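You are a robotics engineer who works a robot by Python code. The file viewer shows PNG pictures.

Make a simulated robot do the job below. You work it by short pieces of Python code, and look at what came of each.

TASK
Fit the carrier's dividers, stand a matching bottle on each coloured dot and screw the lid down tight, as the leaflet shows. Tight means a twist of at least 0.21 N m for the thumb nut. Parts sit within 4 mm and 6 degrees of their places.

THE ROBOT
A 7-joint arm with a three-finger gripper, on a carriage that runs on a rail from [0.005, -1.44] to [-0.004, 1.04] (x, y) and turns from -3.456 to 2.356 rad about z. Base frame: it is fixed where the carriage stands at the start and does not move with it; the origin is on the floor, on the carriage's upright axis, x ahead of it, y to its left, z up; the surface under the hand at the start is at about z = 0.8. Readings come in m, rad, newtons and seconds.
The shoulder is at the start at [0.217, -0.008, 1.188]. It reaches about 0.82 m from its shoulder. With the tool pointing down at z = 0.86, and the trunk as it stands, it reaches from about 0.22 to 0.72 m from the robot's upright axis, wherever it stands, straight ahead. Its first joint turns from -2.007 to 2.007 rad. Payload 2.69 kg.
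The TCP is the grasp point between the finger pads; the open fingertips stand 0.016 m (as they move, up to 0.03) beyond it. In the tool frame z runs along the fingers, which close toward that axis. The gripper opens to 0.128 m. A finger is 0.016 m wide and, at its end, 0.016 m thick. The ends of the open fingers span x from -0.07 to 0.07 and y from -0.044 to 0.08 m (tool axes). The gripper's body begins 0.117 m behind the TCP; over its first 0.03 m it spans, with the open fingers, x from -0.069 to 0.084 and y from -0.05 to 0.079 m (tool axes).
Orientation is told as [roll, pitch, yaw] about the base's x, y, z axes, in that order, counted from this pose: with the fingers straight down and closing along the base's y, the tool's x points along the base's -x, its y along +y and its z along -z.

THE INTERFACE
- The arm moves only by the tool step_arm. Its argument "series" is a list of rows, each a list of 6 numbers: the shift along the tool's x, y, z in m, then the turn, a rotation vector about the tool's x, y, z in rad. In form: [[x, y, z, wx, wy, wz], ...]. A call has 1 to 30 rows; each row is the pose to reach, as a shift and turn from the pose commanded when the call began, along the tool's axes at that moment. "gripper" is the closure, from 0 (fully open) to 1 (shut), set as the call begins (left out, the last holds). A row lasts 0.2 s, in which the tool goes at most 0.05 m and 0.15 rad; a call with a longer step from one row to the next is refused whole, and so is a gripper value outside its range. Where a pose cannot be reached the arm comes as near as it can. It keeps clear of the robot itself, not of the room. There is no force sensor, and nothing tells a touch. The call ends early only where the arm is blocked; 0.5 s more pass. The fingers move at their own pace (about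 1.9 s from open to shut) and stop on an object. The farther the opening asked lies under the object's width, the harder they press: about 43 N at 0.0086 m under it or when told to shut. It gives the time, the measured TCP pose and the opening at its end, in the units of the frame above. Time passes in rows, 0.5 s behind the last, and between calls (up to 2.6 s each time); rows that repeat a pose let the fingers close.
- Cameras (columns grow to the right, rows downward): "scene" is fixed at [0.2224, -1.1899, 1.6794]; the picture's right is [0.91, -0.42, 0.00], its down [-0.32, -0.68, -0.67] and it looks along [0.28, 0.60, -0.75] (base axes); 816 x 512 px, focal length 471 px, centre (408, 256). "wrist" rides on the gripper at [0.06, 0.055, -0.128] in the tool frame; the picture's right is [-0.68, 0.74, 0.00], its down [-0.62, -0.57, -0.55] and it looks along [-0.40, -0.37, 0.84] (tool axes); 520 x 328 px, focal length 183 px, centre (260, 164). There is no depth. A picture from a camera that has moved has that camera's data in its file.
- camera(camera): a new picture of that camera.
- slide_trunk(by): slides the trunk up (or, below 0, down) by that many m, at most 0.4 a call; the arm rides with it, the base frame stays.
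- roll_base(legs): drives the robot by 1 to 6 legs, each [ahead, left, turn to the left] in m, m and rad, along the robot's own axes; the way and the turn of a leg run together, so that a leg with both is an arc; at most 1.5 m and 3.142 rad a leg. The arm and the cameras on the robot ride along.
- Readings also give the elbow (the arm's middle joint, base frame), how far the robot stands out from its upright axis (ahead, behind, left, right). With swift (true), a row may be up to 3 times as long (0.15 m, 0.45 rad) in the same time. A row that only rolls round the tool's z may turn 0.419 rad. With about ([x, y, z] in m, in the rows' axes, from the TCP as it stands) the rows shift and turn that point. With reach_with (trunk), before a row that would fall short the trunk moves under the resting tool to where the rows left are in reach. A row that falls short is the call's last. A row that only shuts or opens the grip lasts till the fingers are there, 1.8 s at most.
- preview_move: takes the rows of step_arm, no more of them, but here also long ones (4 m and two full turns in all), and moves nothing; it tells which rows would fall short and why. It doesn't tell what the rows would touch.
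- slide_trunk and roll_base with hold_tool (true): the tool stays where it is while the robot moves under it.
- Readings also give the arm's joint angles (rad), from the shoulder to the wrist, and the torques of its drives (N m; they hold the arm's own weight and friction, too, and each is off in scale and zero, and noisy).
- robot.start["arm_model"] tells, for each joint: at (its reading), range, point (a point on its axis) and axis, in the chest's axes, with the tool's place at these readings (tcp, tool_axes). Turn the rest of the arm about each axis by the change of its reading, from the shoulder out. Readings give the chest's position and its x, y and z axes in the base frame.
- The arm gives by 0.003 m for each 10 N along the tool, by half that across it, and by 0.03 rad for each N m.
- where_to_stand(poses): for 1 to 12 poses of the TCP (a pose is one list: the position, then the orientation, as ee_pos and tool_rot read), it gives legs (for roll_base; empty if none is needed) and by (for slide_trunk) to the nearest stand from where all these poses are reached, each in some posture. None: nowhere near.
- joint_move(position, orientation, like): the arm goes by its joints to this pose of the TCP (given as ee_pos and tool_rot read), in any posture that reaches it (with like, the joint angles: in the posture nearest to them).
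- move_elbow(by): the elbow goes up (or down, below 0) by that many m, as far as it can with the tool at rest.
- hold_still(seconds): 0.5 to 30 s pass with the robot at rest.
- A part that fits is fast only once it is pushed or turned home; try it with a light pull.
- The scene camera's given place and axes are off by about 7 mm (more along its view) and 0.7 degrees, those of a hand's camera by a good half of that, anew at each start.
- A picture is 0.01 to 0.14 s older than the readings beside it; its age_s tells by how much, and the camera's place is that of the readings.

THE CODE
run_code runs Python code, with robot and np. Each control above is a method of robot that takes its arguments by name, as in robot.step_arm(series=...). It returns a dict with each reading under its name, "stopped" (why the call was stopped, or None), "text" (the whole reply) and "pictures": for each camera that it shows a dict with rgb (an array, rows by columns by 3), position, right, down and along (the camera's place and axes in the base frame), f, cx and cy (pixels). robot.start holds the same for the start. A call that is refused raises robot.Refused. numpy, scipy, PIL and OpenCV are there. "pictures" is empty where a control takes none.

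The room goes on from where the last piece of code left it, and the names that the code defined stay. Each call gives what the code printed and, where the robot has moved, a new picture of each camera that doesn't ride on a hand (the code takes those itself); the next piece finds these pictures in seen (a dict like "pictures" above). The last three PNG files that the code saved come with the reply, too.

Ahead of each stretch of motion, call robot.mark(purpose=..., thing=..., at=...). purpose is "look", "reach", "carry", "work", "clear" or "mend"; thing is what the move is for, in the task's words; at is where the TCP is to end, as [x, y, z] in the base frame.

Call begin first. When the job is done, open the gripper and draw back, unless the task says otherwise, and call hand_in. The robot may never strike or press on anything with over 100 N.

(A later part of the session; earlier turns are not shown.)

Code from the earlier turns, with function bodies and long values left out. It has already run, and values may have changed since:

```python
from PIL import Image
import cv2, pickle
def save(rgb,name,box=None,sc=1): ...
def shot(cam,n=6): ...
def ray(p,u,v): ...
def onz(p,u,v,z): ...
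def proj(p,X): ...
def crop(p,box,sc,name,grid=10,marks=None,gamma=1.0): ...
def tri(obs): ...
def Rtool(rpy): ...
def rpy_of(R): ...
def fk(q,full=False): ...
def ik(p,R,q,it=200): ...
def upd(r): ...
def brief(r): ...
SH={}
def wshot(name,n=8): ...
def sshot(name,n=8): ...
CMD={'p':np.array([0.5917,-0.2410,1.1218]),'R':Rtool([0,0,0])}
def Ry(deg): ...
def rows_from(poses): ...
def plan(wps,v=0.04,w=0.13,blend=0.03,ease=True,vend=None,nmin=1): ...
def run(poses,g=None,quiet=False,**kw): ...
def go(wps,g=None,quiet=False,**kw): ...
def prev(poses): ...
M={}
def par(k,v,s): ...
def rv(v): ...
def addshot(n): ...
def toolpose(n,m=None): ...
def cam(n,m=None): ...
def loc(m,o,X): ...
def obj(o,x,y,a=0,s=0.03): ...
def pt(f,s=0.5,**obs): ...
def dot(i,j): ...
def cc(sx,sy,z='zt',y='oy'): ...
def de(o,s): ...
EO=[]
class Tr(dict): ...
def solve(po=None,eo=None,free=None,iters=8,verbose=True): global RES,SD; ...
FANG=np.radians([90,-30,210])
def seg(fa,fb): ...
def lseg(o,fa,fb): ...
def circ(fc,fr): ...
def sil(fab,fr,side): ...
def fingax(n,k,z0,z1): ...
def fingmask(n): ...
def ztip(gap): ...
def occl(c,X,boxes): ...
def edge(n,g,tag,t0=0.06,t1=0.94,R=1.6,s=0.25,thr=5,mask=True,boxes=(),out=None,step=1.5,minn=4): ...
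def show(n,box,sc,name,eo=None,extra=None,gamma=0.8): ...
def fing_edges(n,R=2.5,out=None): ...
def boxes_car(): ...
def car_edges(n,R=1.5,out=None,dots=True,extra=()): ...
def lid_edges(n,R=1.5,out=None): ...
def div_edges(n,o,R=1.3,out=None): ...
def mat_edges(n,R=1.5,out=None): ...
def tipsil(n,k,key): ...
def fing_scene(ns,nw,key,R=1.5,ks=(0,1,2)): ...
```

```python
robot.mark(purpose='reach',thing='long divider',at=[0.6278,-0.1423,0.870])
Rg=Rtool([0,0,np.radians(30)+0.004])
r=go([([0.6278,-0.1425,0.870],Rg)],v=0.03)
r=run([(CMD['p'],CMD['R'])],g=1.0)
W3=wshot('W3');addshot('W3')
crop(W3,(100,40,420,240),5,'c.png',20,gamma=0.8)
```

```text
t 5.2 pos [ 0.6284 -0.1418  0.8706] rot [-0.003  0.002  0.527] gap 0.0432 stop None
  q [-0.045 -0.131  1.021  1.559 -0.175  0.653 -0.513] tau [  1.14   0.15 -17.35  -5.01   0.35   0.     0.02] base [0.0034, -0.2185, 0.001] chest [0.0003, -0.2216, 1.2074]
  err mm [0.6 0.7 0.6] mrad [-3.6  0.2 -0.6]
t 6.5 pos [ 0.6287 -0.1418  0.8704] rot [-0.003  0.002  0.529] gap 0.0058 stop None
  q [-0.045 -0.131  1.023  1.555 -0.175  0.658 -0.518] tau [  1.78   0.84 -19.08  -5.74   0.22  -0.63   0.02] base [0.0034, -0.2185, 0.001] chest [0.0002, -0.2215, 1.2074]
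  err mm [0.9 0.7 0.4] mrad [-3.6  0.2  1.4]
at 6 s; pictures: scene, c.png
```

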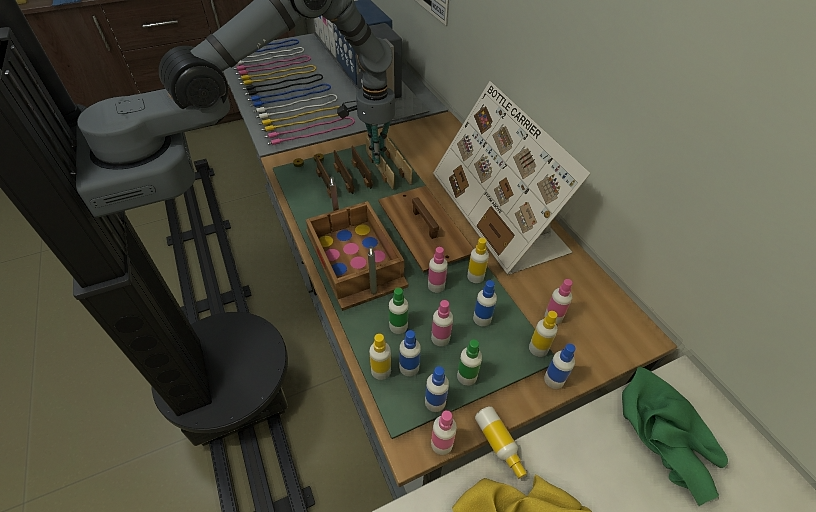

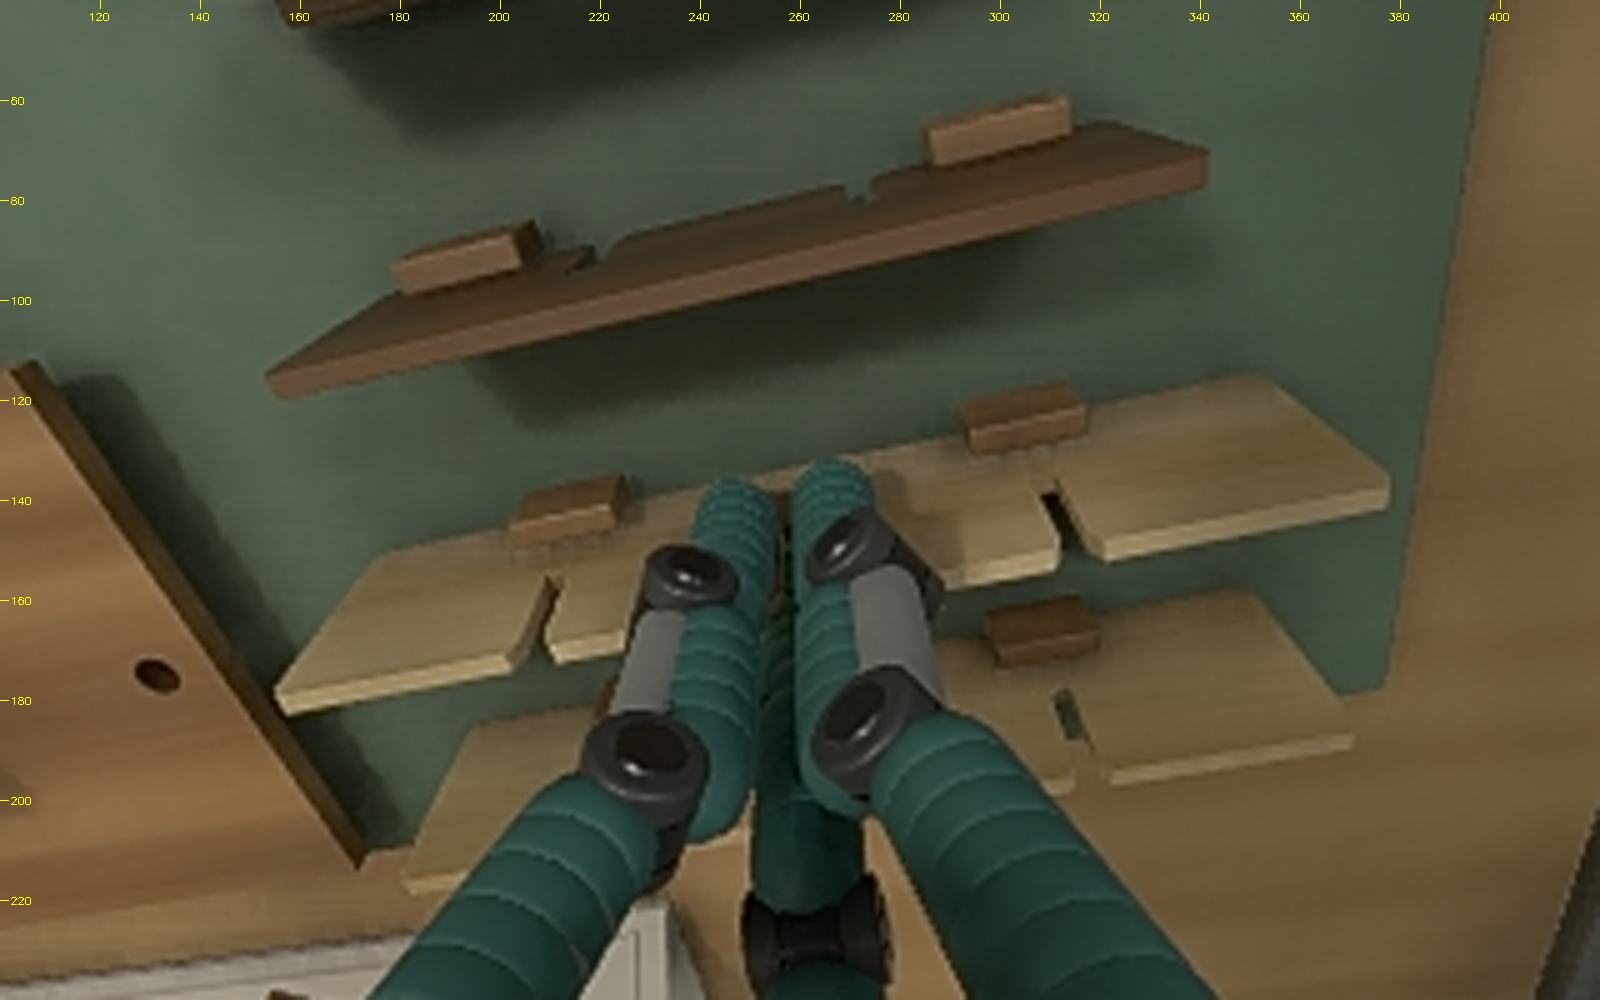

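```python
robot.mark(purpose='carry',thing='long divider',at=[0.4635,-0.4425,0.885])
p0=CMD['p'].copy()
pl=plan([(p0+[0,0,0.09],Rg),([0.51,-0.41,0.965],Rg),([0.4630,-0.4428,0.950],Rg)],blend=0.03)
print(np.array([p for p,R in pl]))
r=run(pl)
W4=wshot('W4');addshot('W4');S4=sshot('S4')
crop(W4,(100,20,420,260),5,'c.png',20,gamma=0.8)
crop(S4,(295,150,420,315),7,'b.png',10,gamma=0.75)
```

```text
[[ 0.6278 -0.1425  0.8888]
 [ 0.6278 -0.1425  0.9264]
 [ 0.6215 -0.1568  0.9578]
 [ 0.6065 -0.1909  0.9609]
 [ 0.5914 -0.2253  0.9615]
 [ 0.5762 -0.2596  0.9622]
 [ 0.5611 -0.294   0.9628]
 [ 0.5459 -0.3284  0.9635]
 [ 0.5308 -0.3628  0.9641]
 [ 0.5146 -0.3967  0.9641]
 [ 0.4898 -0.424   0.9585]
 [ 0.4705 -0.4376  0.9524]
 [ 0.463  -0.4428  0.95  ]]
t 9.5 pos [ 0.4631 -0.4428  0.9487] rot [-0.001  0.     0.53 ] gap 0.0053 stop None
  q [ 0.501  0.002  0.562  2.197 -0.112  0.442 -1.143] tau [  0.47   0.36 -12.79  -4.24   0.21   0.13   0.01] base [0.0034, -0.2185, 0.001] chest [0.0004, -0.2216, 1.2074]
  err mm [ 0.1  0.  -1.3] mrad [-0.9 -0.5  2.4]
at 9 s; pictures: scene, c.png, b.png
```

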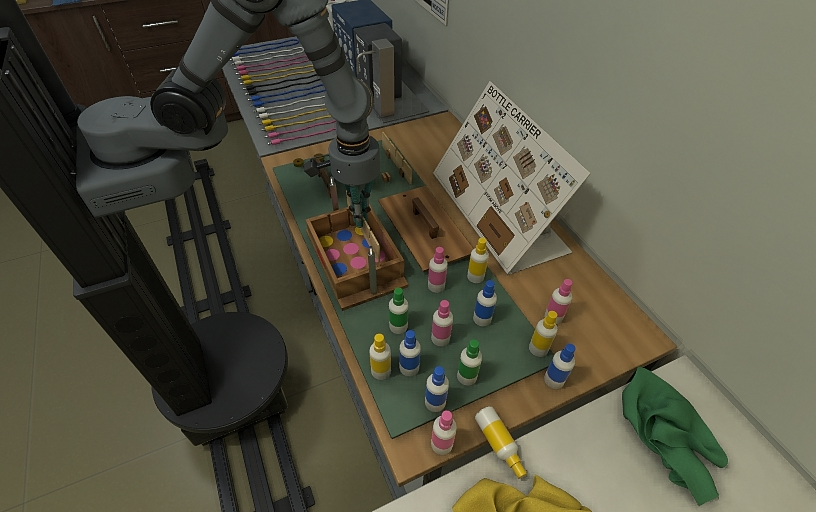

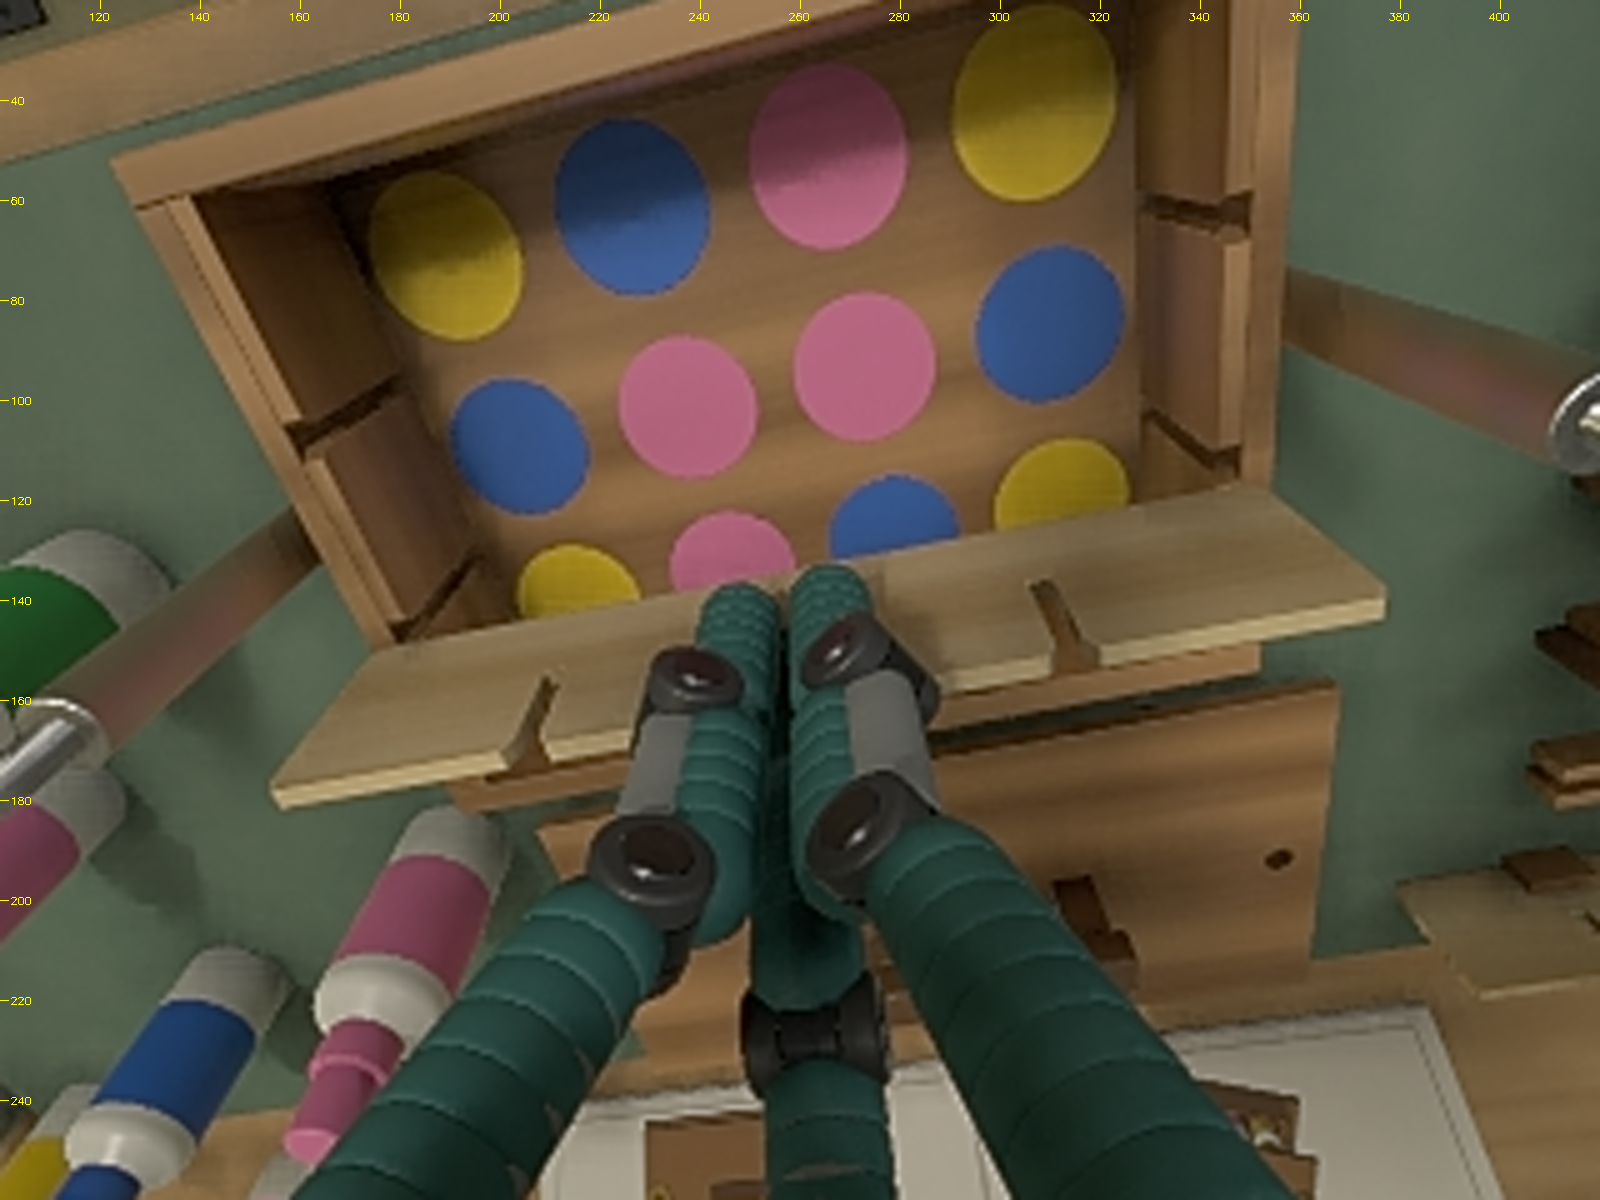

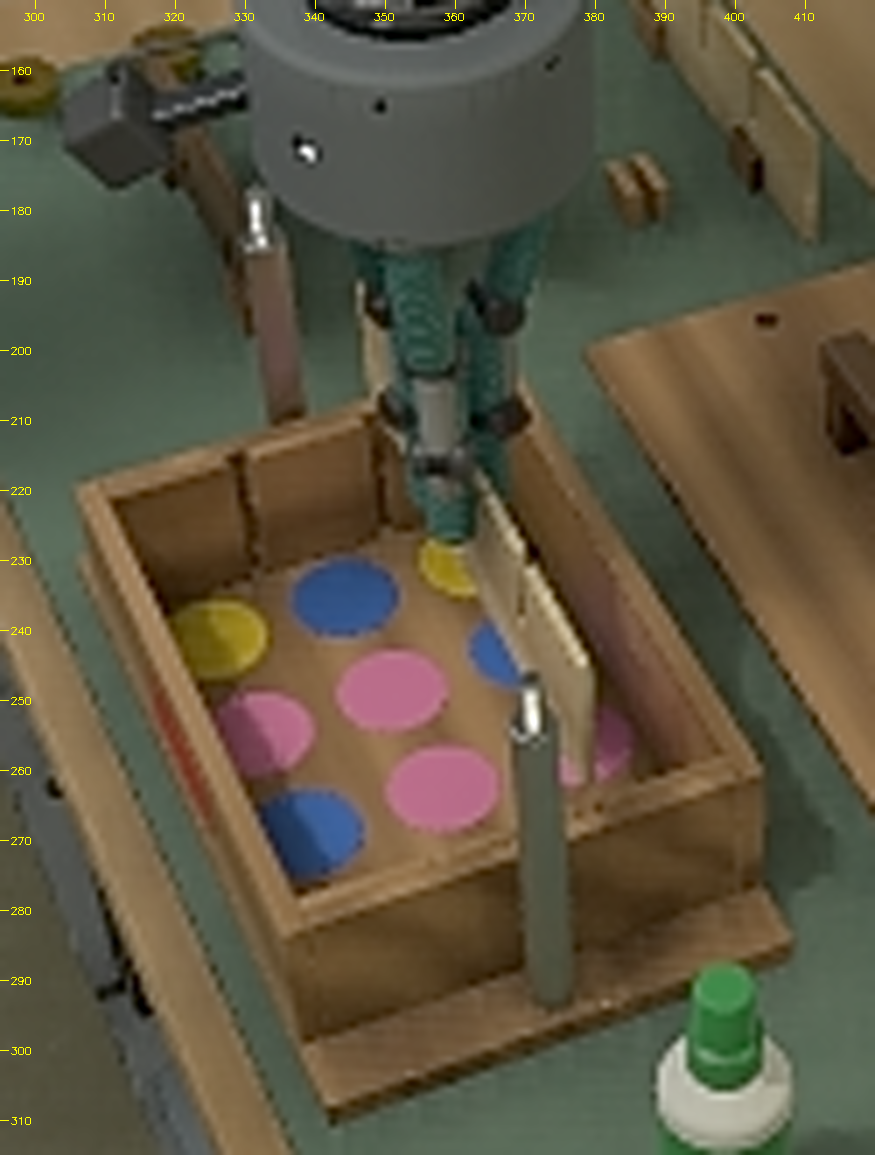

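```python
def pose6(o,p,r=(0,0,0),sp=0.005,sr=0.03):
    for i in range(3): par(f'{o}.x{i}',p[i],sp if np.isscalar(sp) else sp[i]);par(f'{o}.w{i}',r[i],sr if np.isscalar(sr) else sr[i])
def body(m,o): return np.array([m[f'{o}.x{i}'] for i in range(3)]),rv([m[f'{o}.w{i}'] for i in range(3)])
def bseg(o,fa,fb):
    def f(m,c,t):
        a=np.array(fa(m),float);b=np.array(fb(m),float);T,R=body(m,o);return T+(a+np.outer(t,b-a))@R.T
    return f
par('hh',0.057,0.003);par('sw',0.005,0.002)
def plate_edges(n,o,long=True,R=1.5,out=None,boxes=(),scene=False):
    # body frame: x across, y along, z up; origin mid top
    h='hl' if long else 'hs'; c=cam(n);T,Rb=body(M,o);cl=Rb.T@(c['position']-T);f=np.sign(cl[0])
    kw=dict(R=R,out=out,boxes=boxes,s=0.25 if not scene else 0.4)
    for a,b in (((-.99,-.58),(-.42,-.08),(.08,.42),(.58,.99)) if long else ((-.99,0),(0,.99))):
        for s in (-1,1):
            if scene and s==f: continue
            edge(n,bseg(o,lambda m,s=s,a=a:[s*m['th']/2,a*m[h],0],lambda m,s=s,b=b:[s*m['th']/2,b*m[h],0]),f'{o}top{s}',**kw)
    for a,b in (((-.99,0),(0,.99)) if long else ((-.99,-.46),(-.25,.25),(.46,.99))):
        edge(n,bseg(o,lambda m,a=a:[f*m['th']/2,a*m[h],-m['hh']],lambda m,b=b:[f*m['th']/2,b*m[h],-m['hh']]),f'{o}bot',**kw)
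    for s in (-1,1):
        ff=f if s*cl[1]<M[h] else -f
        edge(n,bseg(o,lambda m,s=s,ff=ff:[ff*m['th']/2,s*m[h],0],lambda m,s=s,ff=ff:[ff*m['th']/2,s*m[h],-m['hh']]),f'{o}end{s}',**kw)
def car_end_edges(n,R=1.2,out=None,extra=()):
    B=boxes_car()+list(extra)
    for s in (-1,1):
        edge(n,lseg('C',lambda m,s=s:[-m['ox'],s*m['oy'],m['zt']],lambda m,s=s:[m['ox'],s*m['oy'],m['zt']]),f'oy{s}',R=R,boxes=B,out=out)
        for a,b in ((-.072,-.031),(-.019,.019),(.031,.072)):
            edge(n,lseg('C',lambda m,s=s,a=a:[a,s*m['iy'],m['zt']],lambda m,s=s,b=b:[b,s*m['iy'],m['zt']]),f'iy{s}',R=R,boxes=B,out=out)
def drop(n,pre=''): EO[:]=[e for e in EO if not(e[0]==n and e[5].startswith(pre))]
M['iy']=0.098
t,R=toolpose('W4');pose6('H4',t+[0.003,0,-0.006],(0,0,0.002),sp=(0.001,0.003,0.003),sr=(0.02,0.01,0.02))
for R_ in (3,1.8,1.2):
    for n in ('W3','W4','S4'): drop(n)
    hb=[('Hb',[-.004,-.104,M['H4.x2']-0.06],[.004,.104,M['H4.x2']+0.002])];M.update(Hbx=M['H4.x0'],Hby=M['H4.x1'],Hba=0)
    car_edges('W4',R_,extra=hb);car_end_edges('W4',min(R_,1.5),extra=hb);plate_edges('W4','H4',R=R_)
    lid_edges('W3',R_);mat_edges('W3',R_);div_edges('W3','S3',min(R_,1.5));div_edges('W3','L2',1.2)
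    solve(verbose=R_<1.3)
print(body(M,'H4')[0],[M[f'H4.w{i}'] for i in range(3)],[round(SD[f'H4.{a}{i}']*1e3,2) for a in 'xw' for i in range(3)],toolpose('W4')[0])
G=np.array([[a*0.025+b*0.0025,s*y,M['zt']-dz] for a in(-1,1) for b in (-1,1) for s in(-1,1) for y in (M['iy'],) for dz in np.arange(0,0.058,0.003)])
show('W4',(120,40,240,190),8,'a.png',extra=loc(M,'C',G));show('W4',(280,20,400,170),8,'b.png',extra=loc(M,'C',G))
T,Rb=body(M,'H4');E=np.array([[a*.002,s*M['hl'],-z] for a in(-1,1) for s in(-1,1) for z in np.linspace(0,M['hh'],10)]+[[a*.002,y,z] for a in(-1,1) for z in (0,-M['hh']) for y in np.linspace(-.1,.1,30)])
show('S4',(335,180,395,275),12,'c.png',extra=T+E@Rb.T)
```

```text
Ca=0.0035(1.1)  Cx=0.4414(0.4)  Cy=-0.4429(0.5)  Da=0.0015(1.6)  Dx=0.6413(0.4)  Dy=-0.4222(0.5)  L1a=0.0020(2.5)  L1x=0.6316(0.4)  L1y=-0.1424(0.5)  L2a=0.0091(4.6)  L2x=0.6853(0.6)  L2y=-0.1421(0.5)  Mata=0.0050(1.4)  Matx=0.7250(0.6)  Maty=-0.0007(0.6)  N1a=0.0000(100.0)  N1x=0.4197(0.8)  N1y=-0.0258(1.0)  N2a=0.0000(100.0)  N2x=0.4823(0.9)  N2y=-0.0265(1.0)  S1a=0.0103(6.5)  S1x=0.4656(0.6)  S1y=-0.1414(0.6)  S2a=0.0040(2.9)  S2x=0.5205(0.4)  S2y=-0.1425(0.6)  S3a=0.0019(2.0)  S3x=0.5760(0.4)  S3y=-0.1421(0.4)  by=0.1353(0.2)  fo=0.0082(0.1)  fr=0.0077(0.1)  hh=0.0540(0.9)  hl=0.1013(0.3)  hs=0.0708(0.3)  ix=0.0732(0.1)  iy=0.0981(0.2)  lhx=0.0717(0.2)  lhy=0.1379(0.3)  lz=0.8290(1.0)  ml=0.8792(1.6)  mw=0.3807(0.8)  nz=0.8242(1.5)  ox=0.0816(0.1)  oy=0.1099(0.2)  pd=0.0500(0.1)  py=0.1226(0.3)  rd=0.0193(0.1)  rho=0.0029(1.2)  sf=0.0000(0.5)  sm0=0.0064(1.5)  sm1=0.0003(1.7)  sm2=-0.0043(2.2)  sr0=-0.0018(1.4)  sr1=-0.0113(1.2)  sr2=0.0057(1.0)  th=0.0039(0.1)  tip43=0.0302(0.6)  tipO=0.0162(0.5)  wf=-0.0001(0.5)  wm0=-0.0004(0.2)  wm1=0.0019(0.2)  wm2=-0.0059(0.9)  wr0=-0.0054(0.9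)  wr1=0.0043(1.0)  wr2=0.0016(0.8)  zd=0.8629(1.1)  zds=0.8638(1.1)  zf=0.8210(1.0)  zm=0.8070(1.1)  zs=0.9509(1.1)  zst=0.9706(1.0)  zt=0.8786(1.0)
[ 0.4668 -0.4441  0.9436] [np.float64(-0.015869048668268507), np.float64(0.0008858922806065735), np.float64(0.002699582260483668)] [np.float64(0.47), np.float64(0.99), np.float64(1.08), np.float64(9.09), np.float64(6.78), np.float64(5.59)] [ 0.4638 -0.4424  0.9486]
at 9 s; pictures: a.png, b.png, c.png
```

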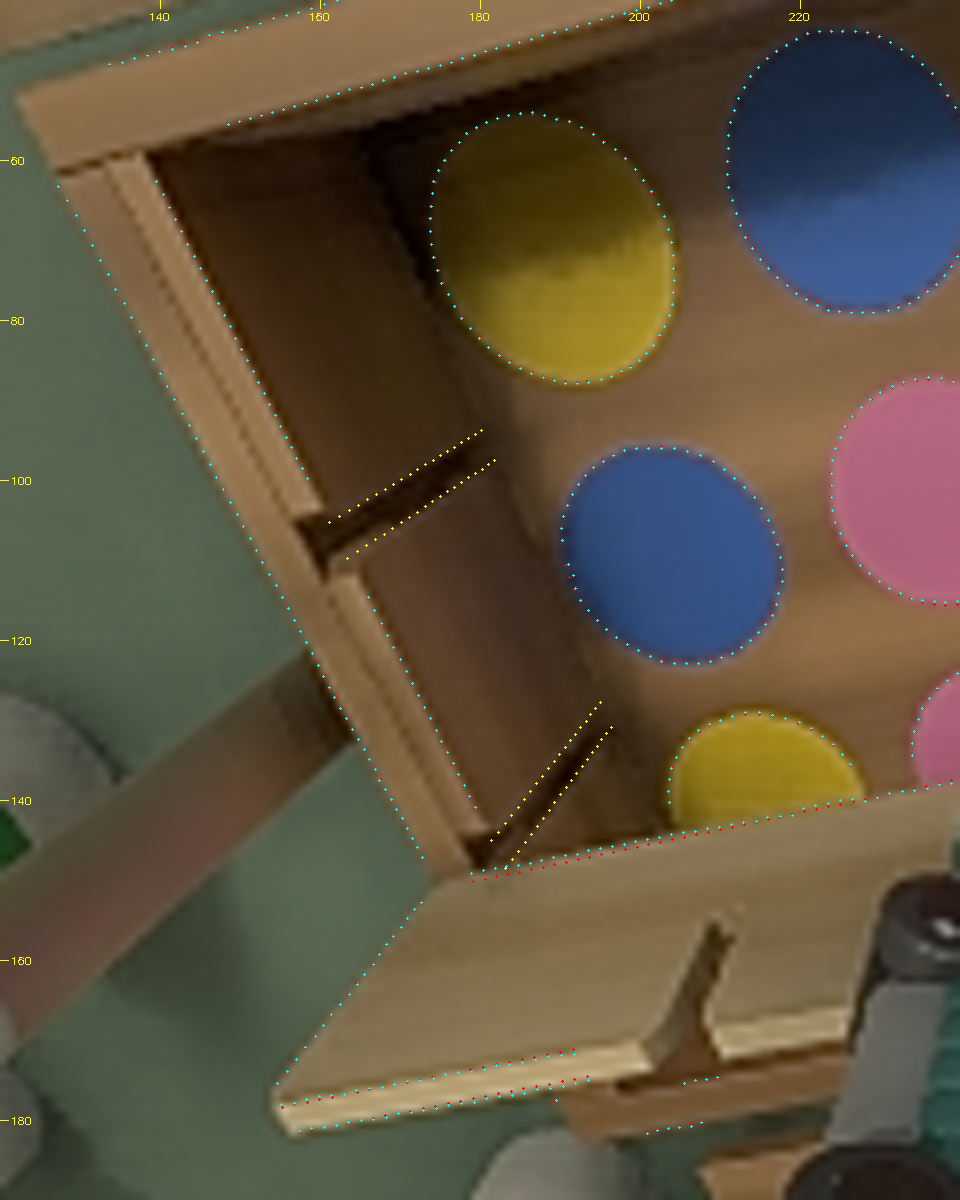

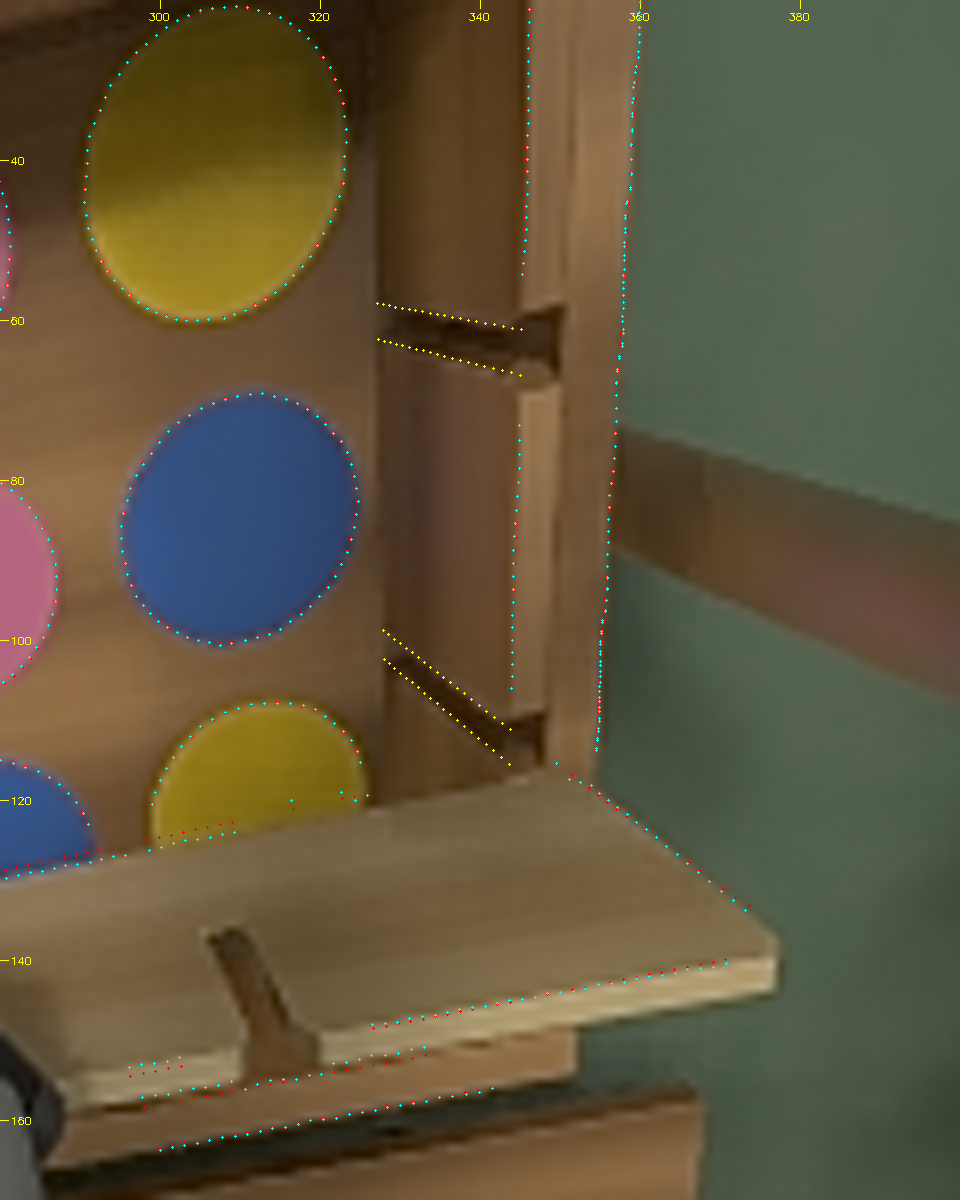

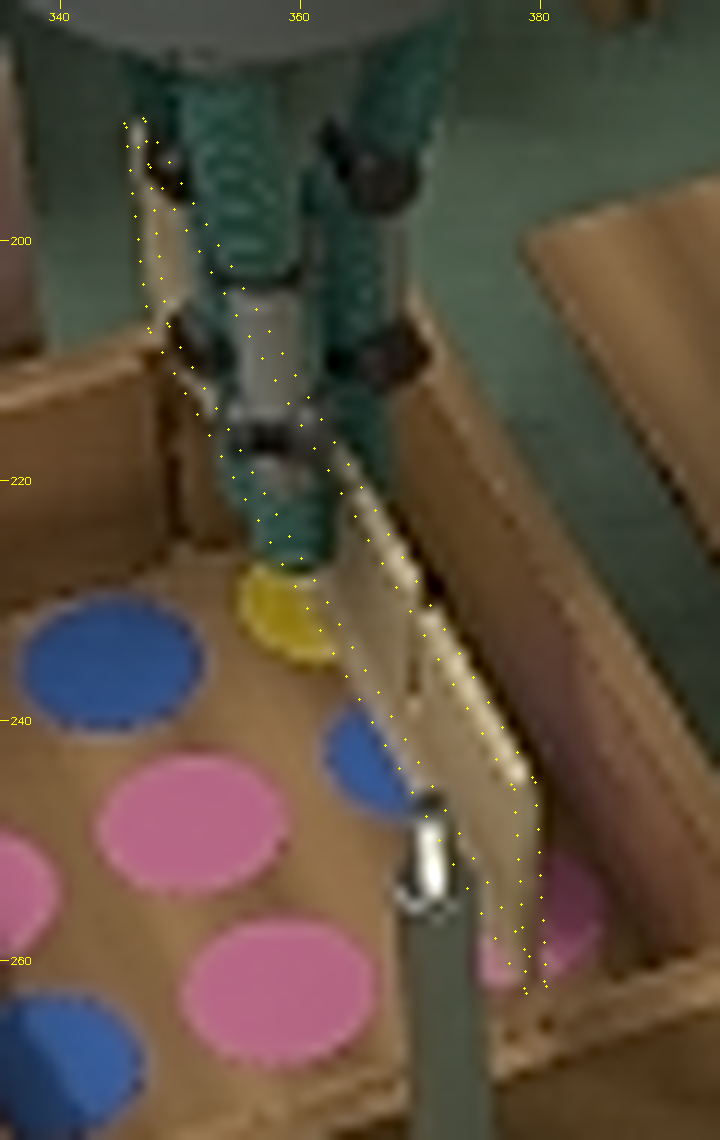

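```python
def resid(n,pre=''):
    c=cam(n)
    for nn,f,uv,nr,s,tag in EO:
        if nn==n and tag.startswith(pre):
            r=((proj(c,f(M,c))-uv)*nr).sum(1);print(f'{tag:10s} n={len(r):3d} med={np.median(r):+.2f} first={np.mean(r[:3]):+.2f} last={np.mean(r[-3:]):+.2f} sd={r.std():.2f} at',uv[len(uv)//2].round())
resid('W4','H4')
def rect(n,fX,us,vs,name,gamma=0.8,lines=None):
    c=cam(n);U,V=np.meshgrid(us,vs);uv=proj(c,fX(U,V))-0.5
    im=cv2.remap(SH[n]['rgb'].astype(np.float32),uv[...,0].astype(np.float32),uv[...,1].astype(np.float32),cv2.INTER_CUBIC)
    im=np.ascontiguousarray((255*(np.clip(im,0,255)/255)**gamma).astype(np.uint8))
    for a in np.arange(np.ceil(min(us)*100),max(us)*100):
        X=int(np.argmin(abs(us-a/100)));cv2.line(im,(X,0),(X,8),(255,255,0),1);cv2.putText(im,str(int(a*10)),(X-12,20),0,0.35,(255,255,0),1)
    for a in np.arange(np.ceil(min(vs)*100),max(vs)*100):
        Y=int(np.argmin(abs(vs-a/100)));cv2.line(im,(0,Y),(8,Y),(255,255,0),1);cv2.putText(im,str(int(a*10)),(10,Y+4),0,0.35,(255,255,0),1)
    if name: Image.fromarray(im).save(name)
    return im
us=np.arange(-.115,.115,.00015);vs=np.arange(.012,-.07,-.00015)
a=rect('W4',lambda U,V:T+np.stack([0*U-.002,U,V],-1)@Rb.T,us,vs,None)
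b=rect('W3',lambda U,V:loc(M,'L1',np.stack([0*U-.002,U,V+.864],-1)),us,vs,None)
c_=rect('W3',lambda U,V:loc(M,'L2',np.stack([0*U-.002,U,V+.864],-1)),us,vs,None)
Image.fromarray(np.vstack([a,b,c_])).save('a.png')
rect('W3',lambda U,V:loc(M,'S3',np.stack([0*U-.002,U,V+.864],-1)),us,vs,'b.png',gamma=0.6);
```

```text
H4top-1    n= 24 med=-0.02 first=+0.29 last=-0.43 sd=0.26 at [174. 175.]
H4top1     n= 24 med=-0.29 first=+0.12 last=-0.62 sd=0.25 at [176. 178.]
H4top1     n=  5 med=+1.09 first=+1.07 last=+0.97 sd=0.10 at [299. 153.]
H4top1     n= 29 med=-0.00 first=+0.34 last=-0.49 sd=0.28 at [348. 144.]
H4bot      n= 41 med=+0.49 first=+1.09 last=-0.25 sd=0.42 at [208. 144.]
H4bot      n= 30 med=-1.04 first=-0.66 last=+0.02 sd=0.57 at [293. 127.]
H4end-1    n= 19 med=+0.01 first=+0.06 last=+0.03 sd=0.07 at [165. 163.]
H4end1     n= 19 med=-0.03 first=+0.51 last=+0.15 sd=0.31 at [361. 124.]
at 9 s; pictures: a.png, b.png
```

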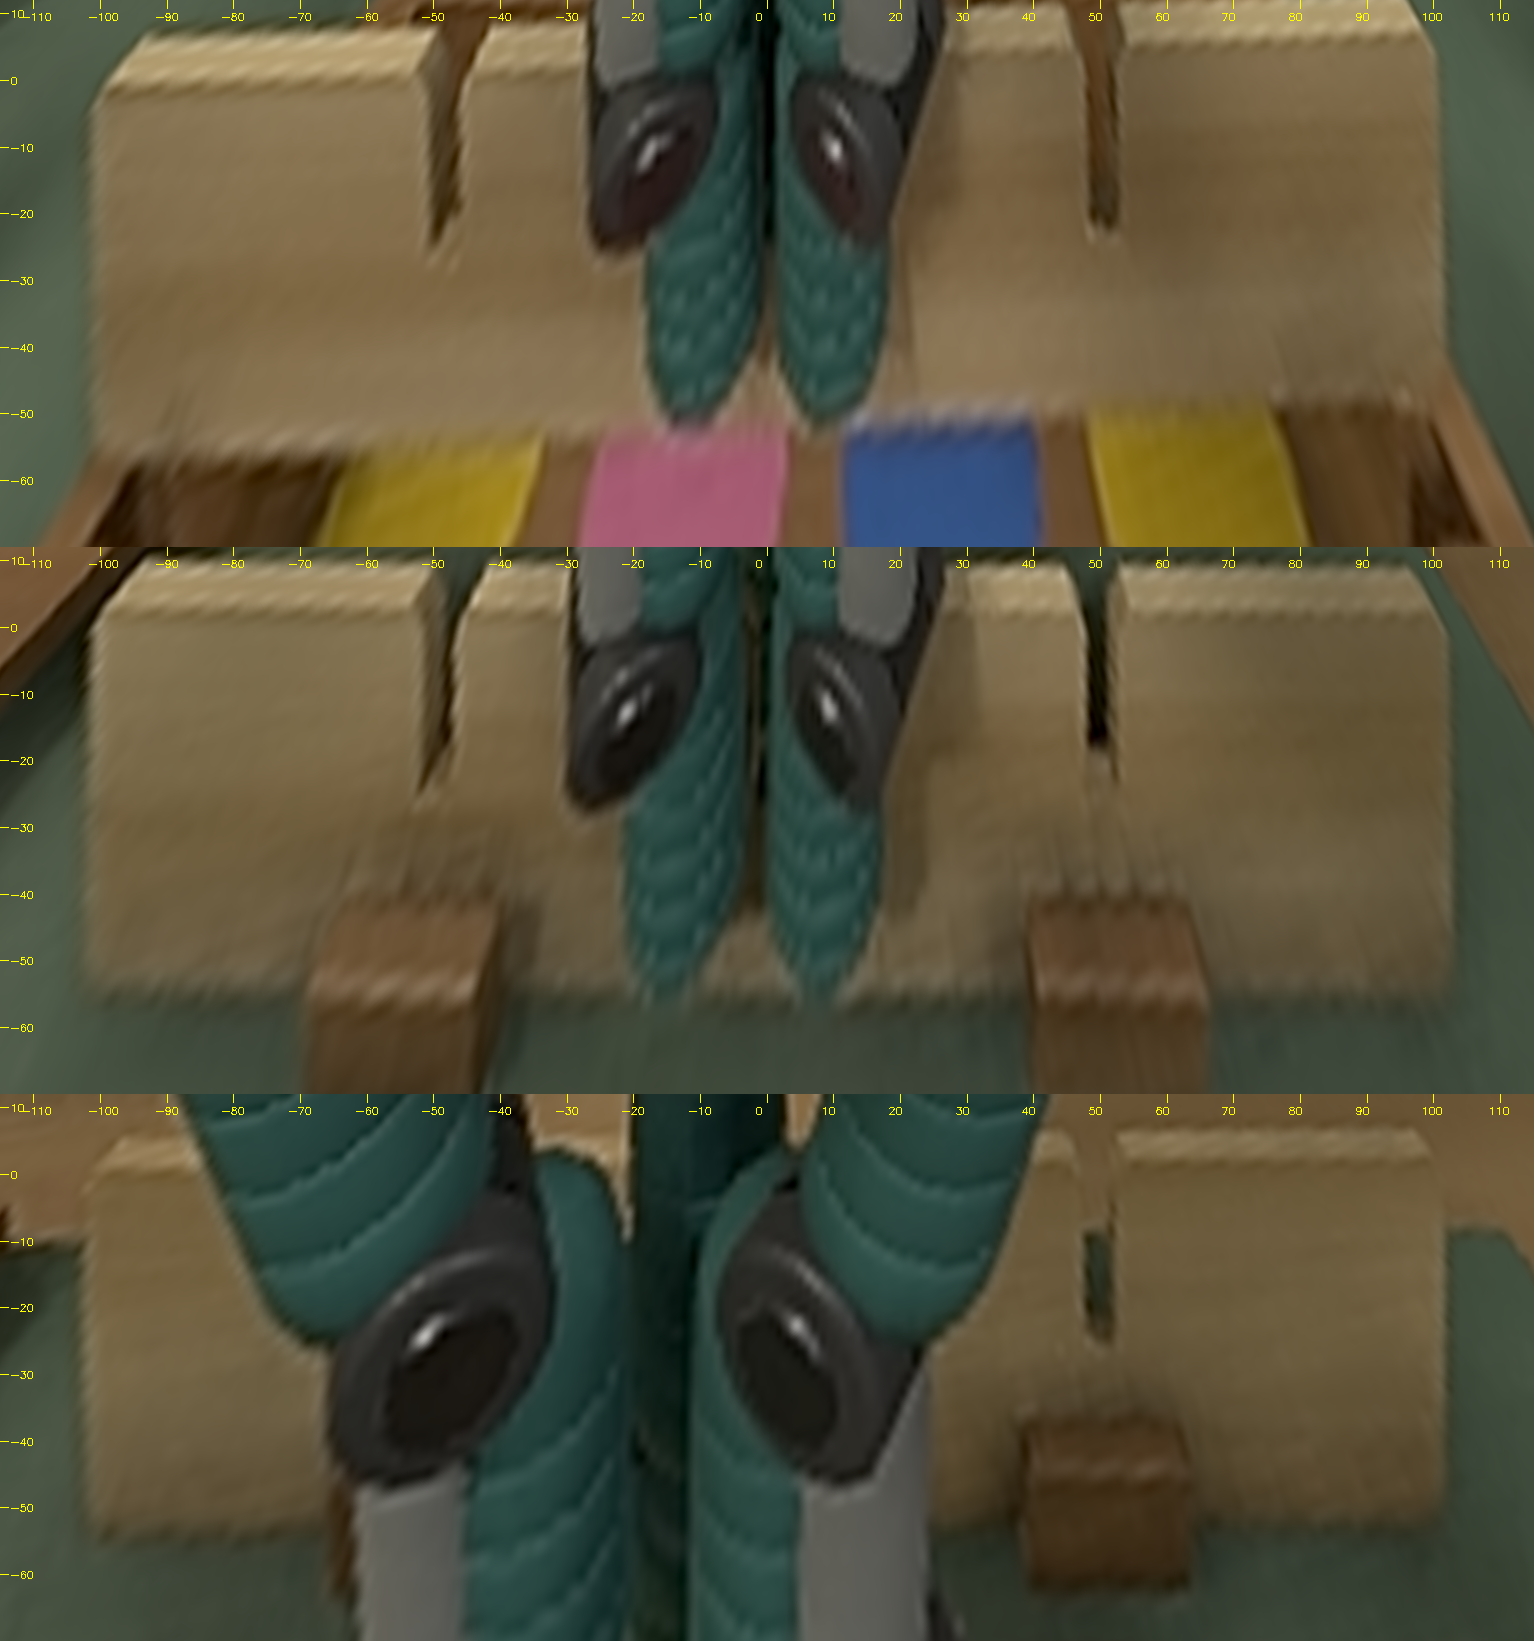

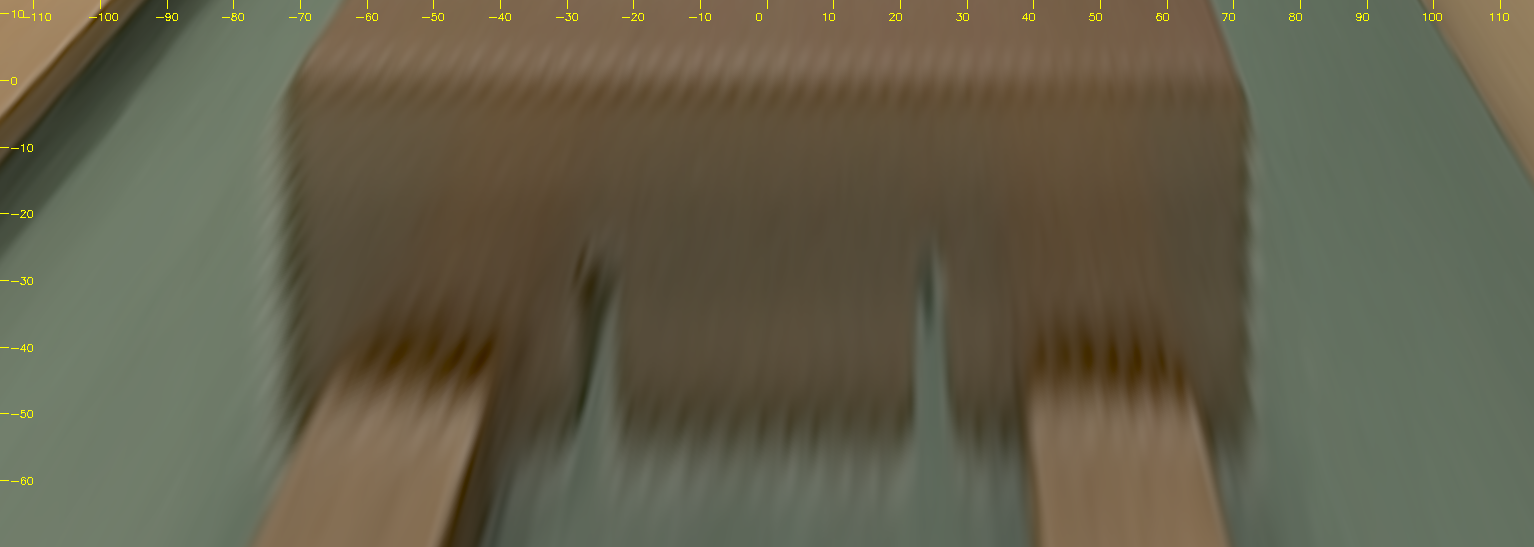

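```python
def bpt(o,f): return lambda m:(lambda T,R:T+R@np.array(f(m),float))(*body(m,o))
def init_plate(n,o,corners,h='hl',f=-1):
    po=[]
    for (sx,sy,sz),uv in corners:
        po.append((n,bpt(o,lambda m,sx=sx,sy=sy,sz=sz:[sx*m['th']/2,sy*m[h],-sz*m['hh']]),np.array(uv,float),0.4))
    solve(po,[],free=lambda k:k.startswith(o+'.'),verbose=False);print('init res',np.round(np.array(RES)*0.4,1).tolist())
def rep(o): print(o,body(M,o)[0],np.array([M[f'{o}.w{i}'] for i in range(3)]),'sd',np.array([SD.get(f'{o}.{a}{i}',0)*1e3 for a in 'xw' for i in range(3)]).round(1))
M['hh']=0.055
init_plate('W4','H4',[((-1,-1,0),(154.3,177.6)),((-1,1,0),(377,139.6)),((1,-1,0),(156,181.7)),((1,1,0),(377,143.5)),((-1,-1,1),(174.5,150.3)),((-1,1,1),(350.3,116.2))]);rep('H4')
pose6('H3',[M['L1x'],M['L1y'],M['zd']],(0,0,0.002),sp=(0.001,0.001,0.002),sr=(0.002,0.01,0.01))
pose6('HL2',[M['L2x'],M['L2y'],M['zd']],(0,0,0.005),sp=(0.001,0.001,0.002),sr=(0.0005,0.005,0.01))
for R_ in (1.5,1.2):
    drop('W4','H4');drop('S4');drop('W3','H')
    plate_edges('W4','H4',R=R_)
    g=lambda fa,fb:bseg('H4',fa,fb)
    edge('S4',g(lambda m:[m['th']/2,-.03,0],lambda m:[m['th']/2,-m['hl'],0]),'H4s1',R=1.0,s=0.4)
    edge('S4',g(lambda m:[m['th']/2,-m['hl'],0],lambda m:[m['th']/2,-m['hl'],-m['hh']]),'H4s2',R=1.0,s=0.4,step=1)
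    edge('S4',g(lambda m:[-m['th']/2,m['hl'],0],lambda m:[-m['th']/2,m['hl'],-m['hh']]),'H4s3',R=1.0,s=0.4,step=1)
    edge('S4',g(lambda m:[-m['th']/2,-.005,-m['hh']],lambda m:[-m['th']/2,-.05,-m['hh']]),'H4s4',R=1.0,s=0.4,step=1)
    solve(verbose=False);rep('H4')
resid('W4','H4');resid('S4');print({k:round(M[k],4) for k in ('hl','hh','th','Cx','Cy','Ca','zt','zf','iy','oy')})
T,Rb=body(M,'H4');E=np.array([[a*.002,s*M['hl'],-z] for a in(-1,1) for s in(-1,1) for z in np.linspace(0,M['hh'],10)]+[[a*.002,y,z] for a in(-1,1) for z in (0,-M['hh']) for y in np.linspace(-.1,.1,30)])
show('S4',(335,180,395,275),12,'c.png',extra=T+E@Rb.T)
rect('W4',lambda U,V:T+np.stack([0*U-.002,U,V],-1)@Rb.T,us,vs,'a.png');
```

```text
init res [[-0.6, 0.6], [0.4, -0.4], [-0.2, -0.3], [-0.3, -0.2], [1.3, -0.4], [-0.2, 0.5]]
H4 [ 0.4686 -0.4433  0.9437] [ 0.0023  0.0137 -0.0107] sd [0.2 0.6 0.3 7.9 5.9 4.9]
H4 [ 0.4674 -0.4435  0.9458] [ 0.0063  0.0046 -0.0081] sd [0.4 0.7 1.  5.2 6.1 3.1]
H4 [ 0.4673 -0.4436  0.946 ] [ 0.008   0.0048 -0.0069] sd [0.4 0.7 1.  5.2 6.2 3.1]
H4top-1    n= 24 med=+0.04 first=+0.02 last=+0.04 sd=0.09 at [174. 175.]
H4top1     n= 24 med=-0.07 first=-0.06 last=-0.06 sd=0.08 at [176. 178.]
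H4top-1    n=  6 med=+0.04 first=+0.05 last=+0.05 sd=0.09 at [301. 153.]
H4top1     n=  5 med=+0.01 first=-0.06 last=+0.01 sd=0.09 at [301. 157.]
H4top-1    n= 31 med=-0.02 first=-0.04 last=-0.03 sd=0.11 at [352. 144.]
H4top1     n= 30 med=-0.02 first=+0.15 last=-0.15 sd=0.18 at [352. 148.]
H4bot      n= 41 med=+0.02 first=+0.12 last=-0.05 sd=0.16 at [210. 143.]
H4bot      n= 48 med=-0.05 first=+0.06 last=+0.21 sd=0.22 at [308. 124.]
H4end-1    n= 21 med=-0.02 first=-0.22 last=+0.11 sd=0.17 at [165. 163.]
H4end1     n= 21 med=-0.04 first=+0.15 last=+0.16 sd=0.17 at [364. 126.]
H4s1       n= 14 med=+0.15 first=+0.18 last=+0.15 sd=0.10 at [374. 235.]
H4s2       n= 14 med=+0.15 first=+0.28 last=+0.14 sd=0.20 at [380. 254.]
H4s3       n= 15 med=+0.06 first=+0.22 last=+0.13 sd=0.41 at [347. 197.]
H4s4       n= 12 med=-0.01 first=-0.19 last=-0.05 sd=0.15 at [367. 241.]
{'hl': np.float64(0.1015), 'hh': np.float64(0.0558), 'th': np.float64(0.004), 'Cx': np.float64(0.4413), 'Cy': np.float64(-0.4429), 'Ca': np.float64(0.0035), 'zt': np.float64(0.8784), 'zf': np.float64(0.8208), 'iy': np.float64(0.0981), 'oy': np.float64(0.1099)}
at 9 s; pictures: c.png, a.png
```

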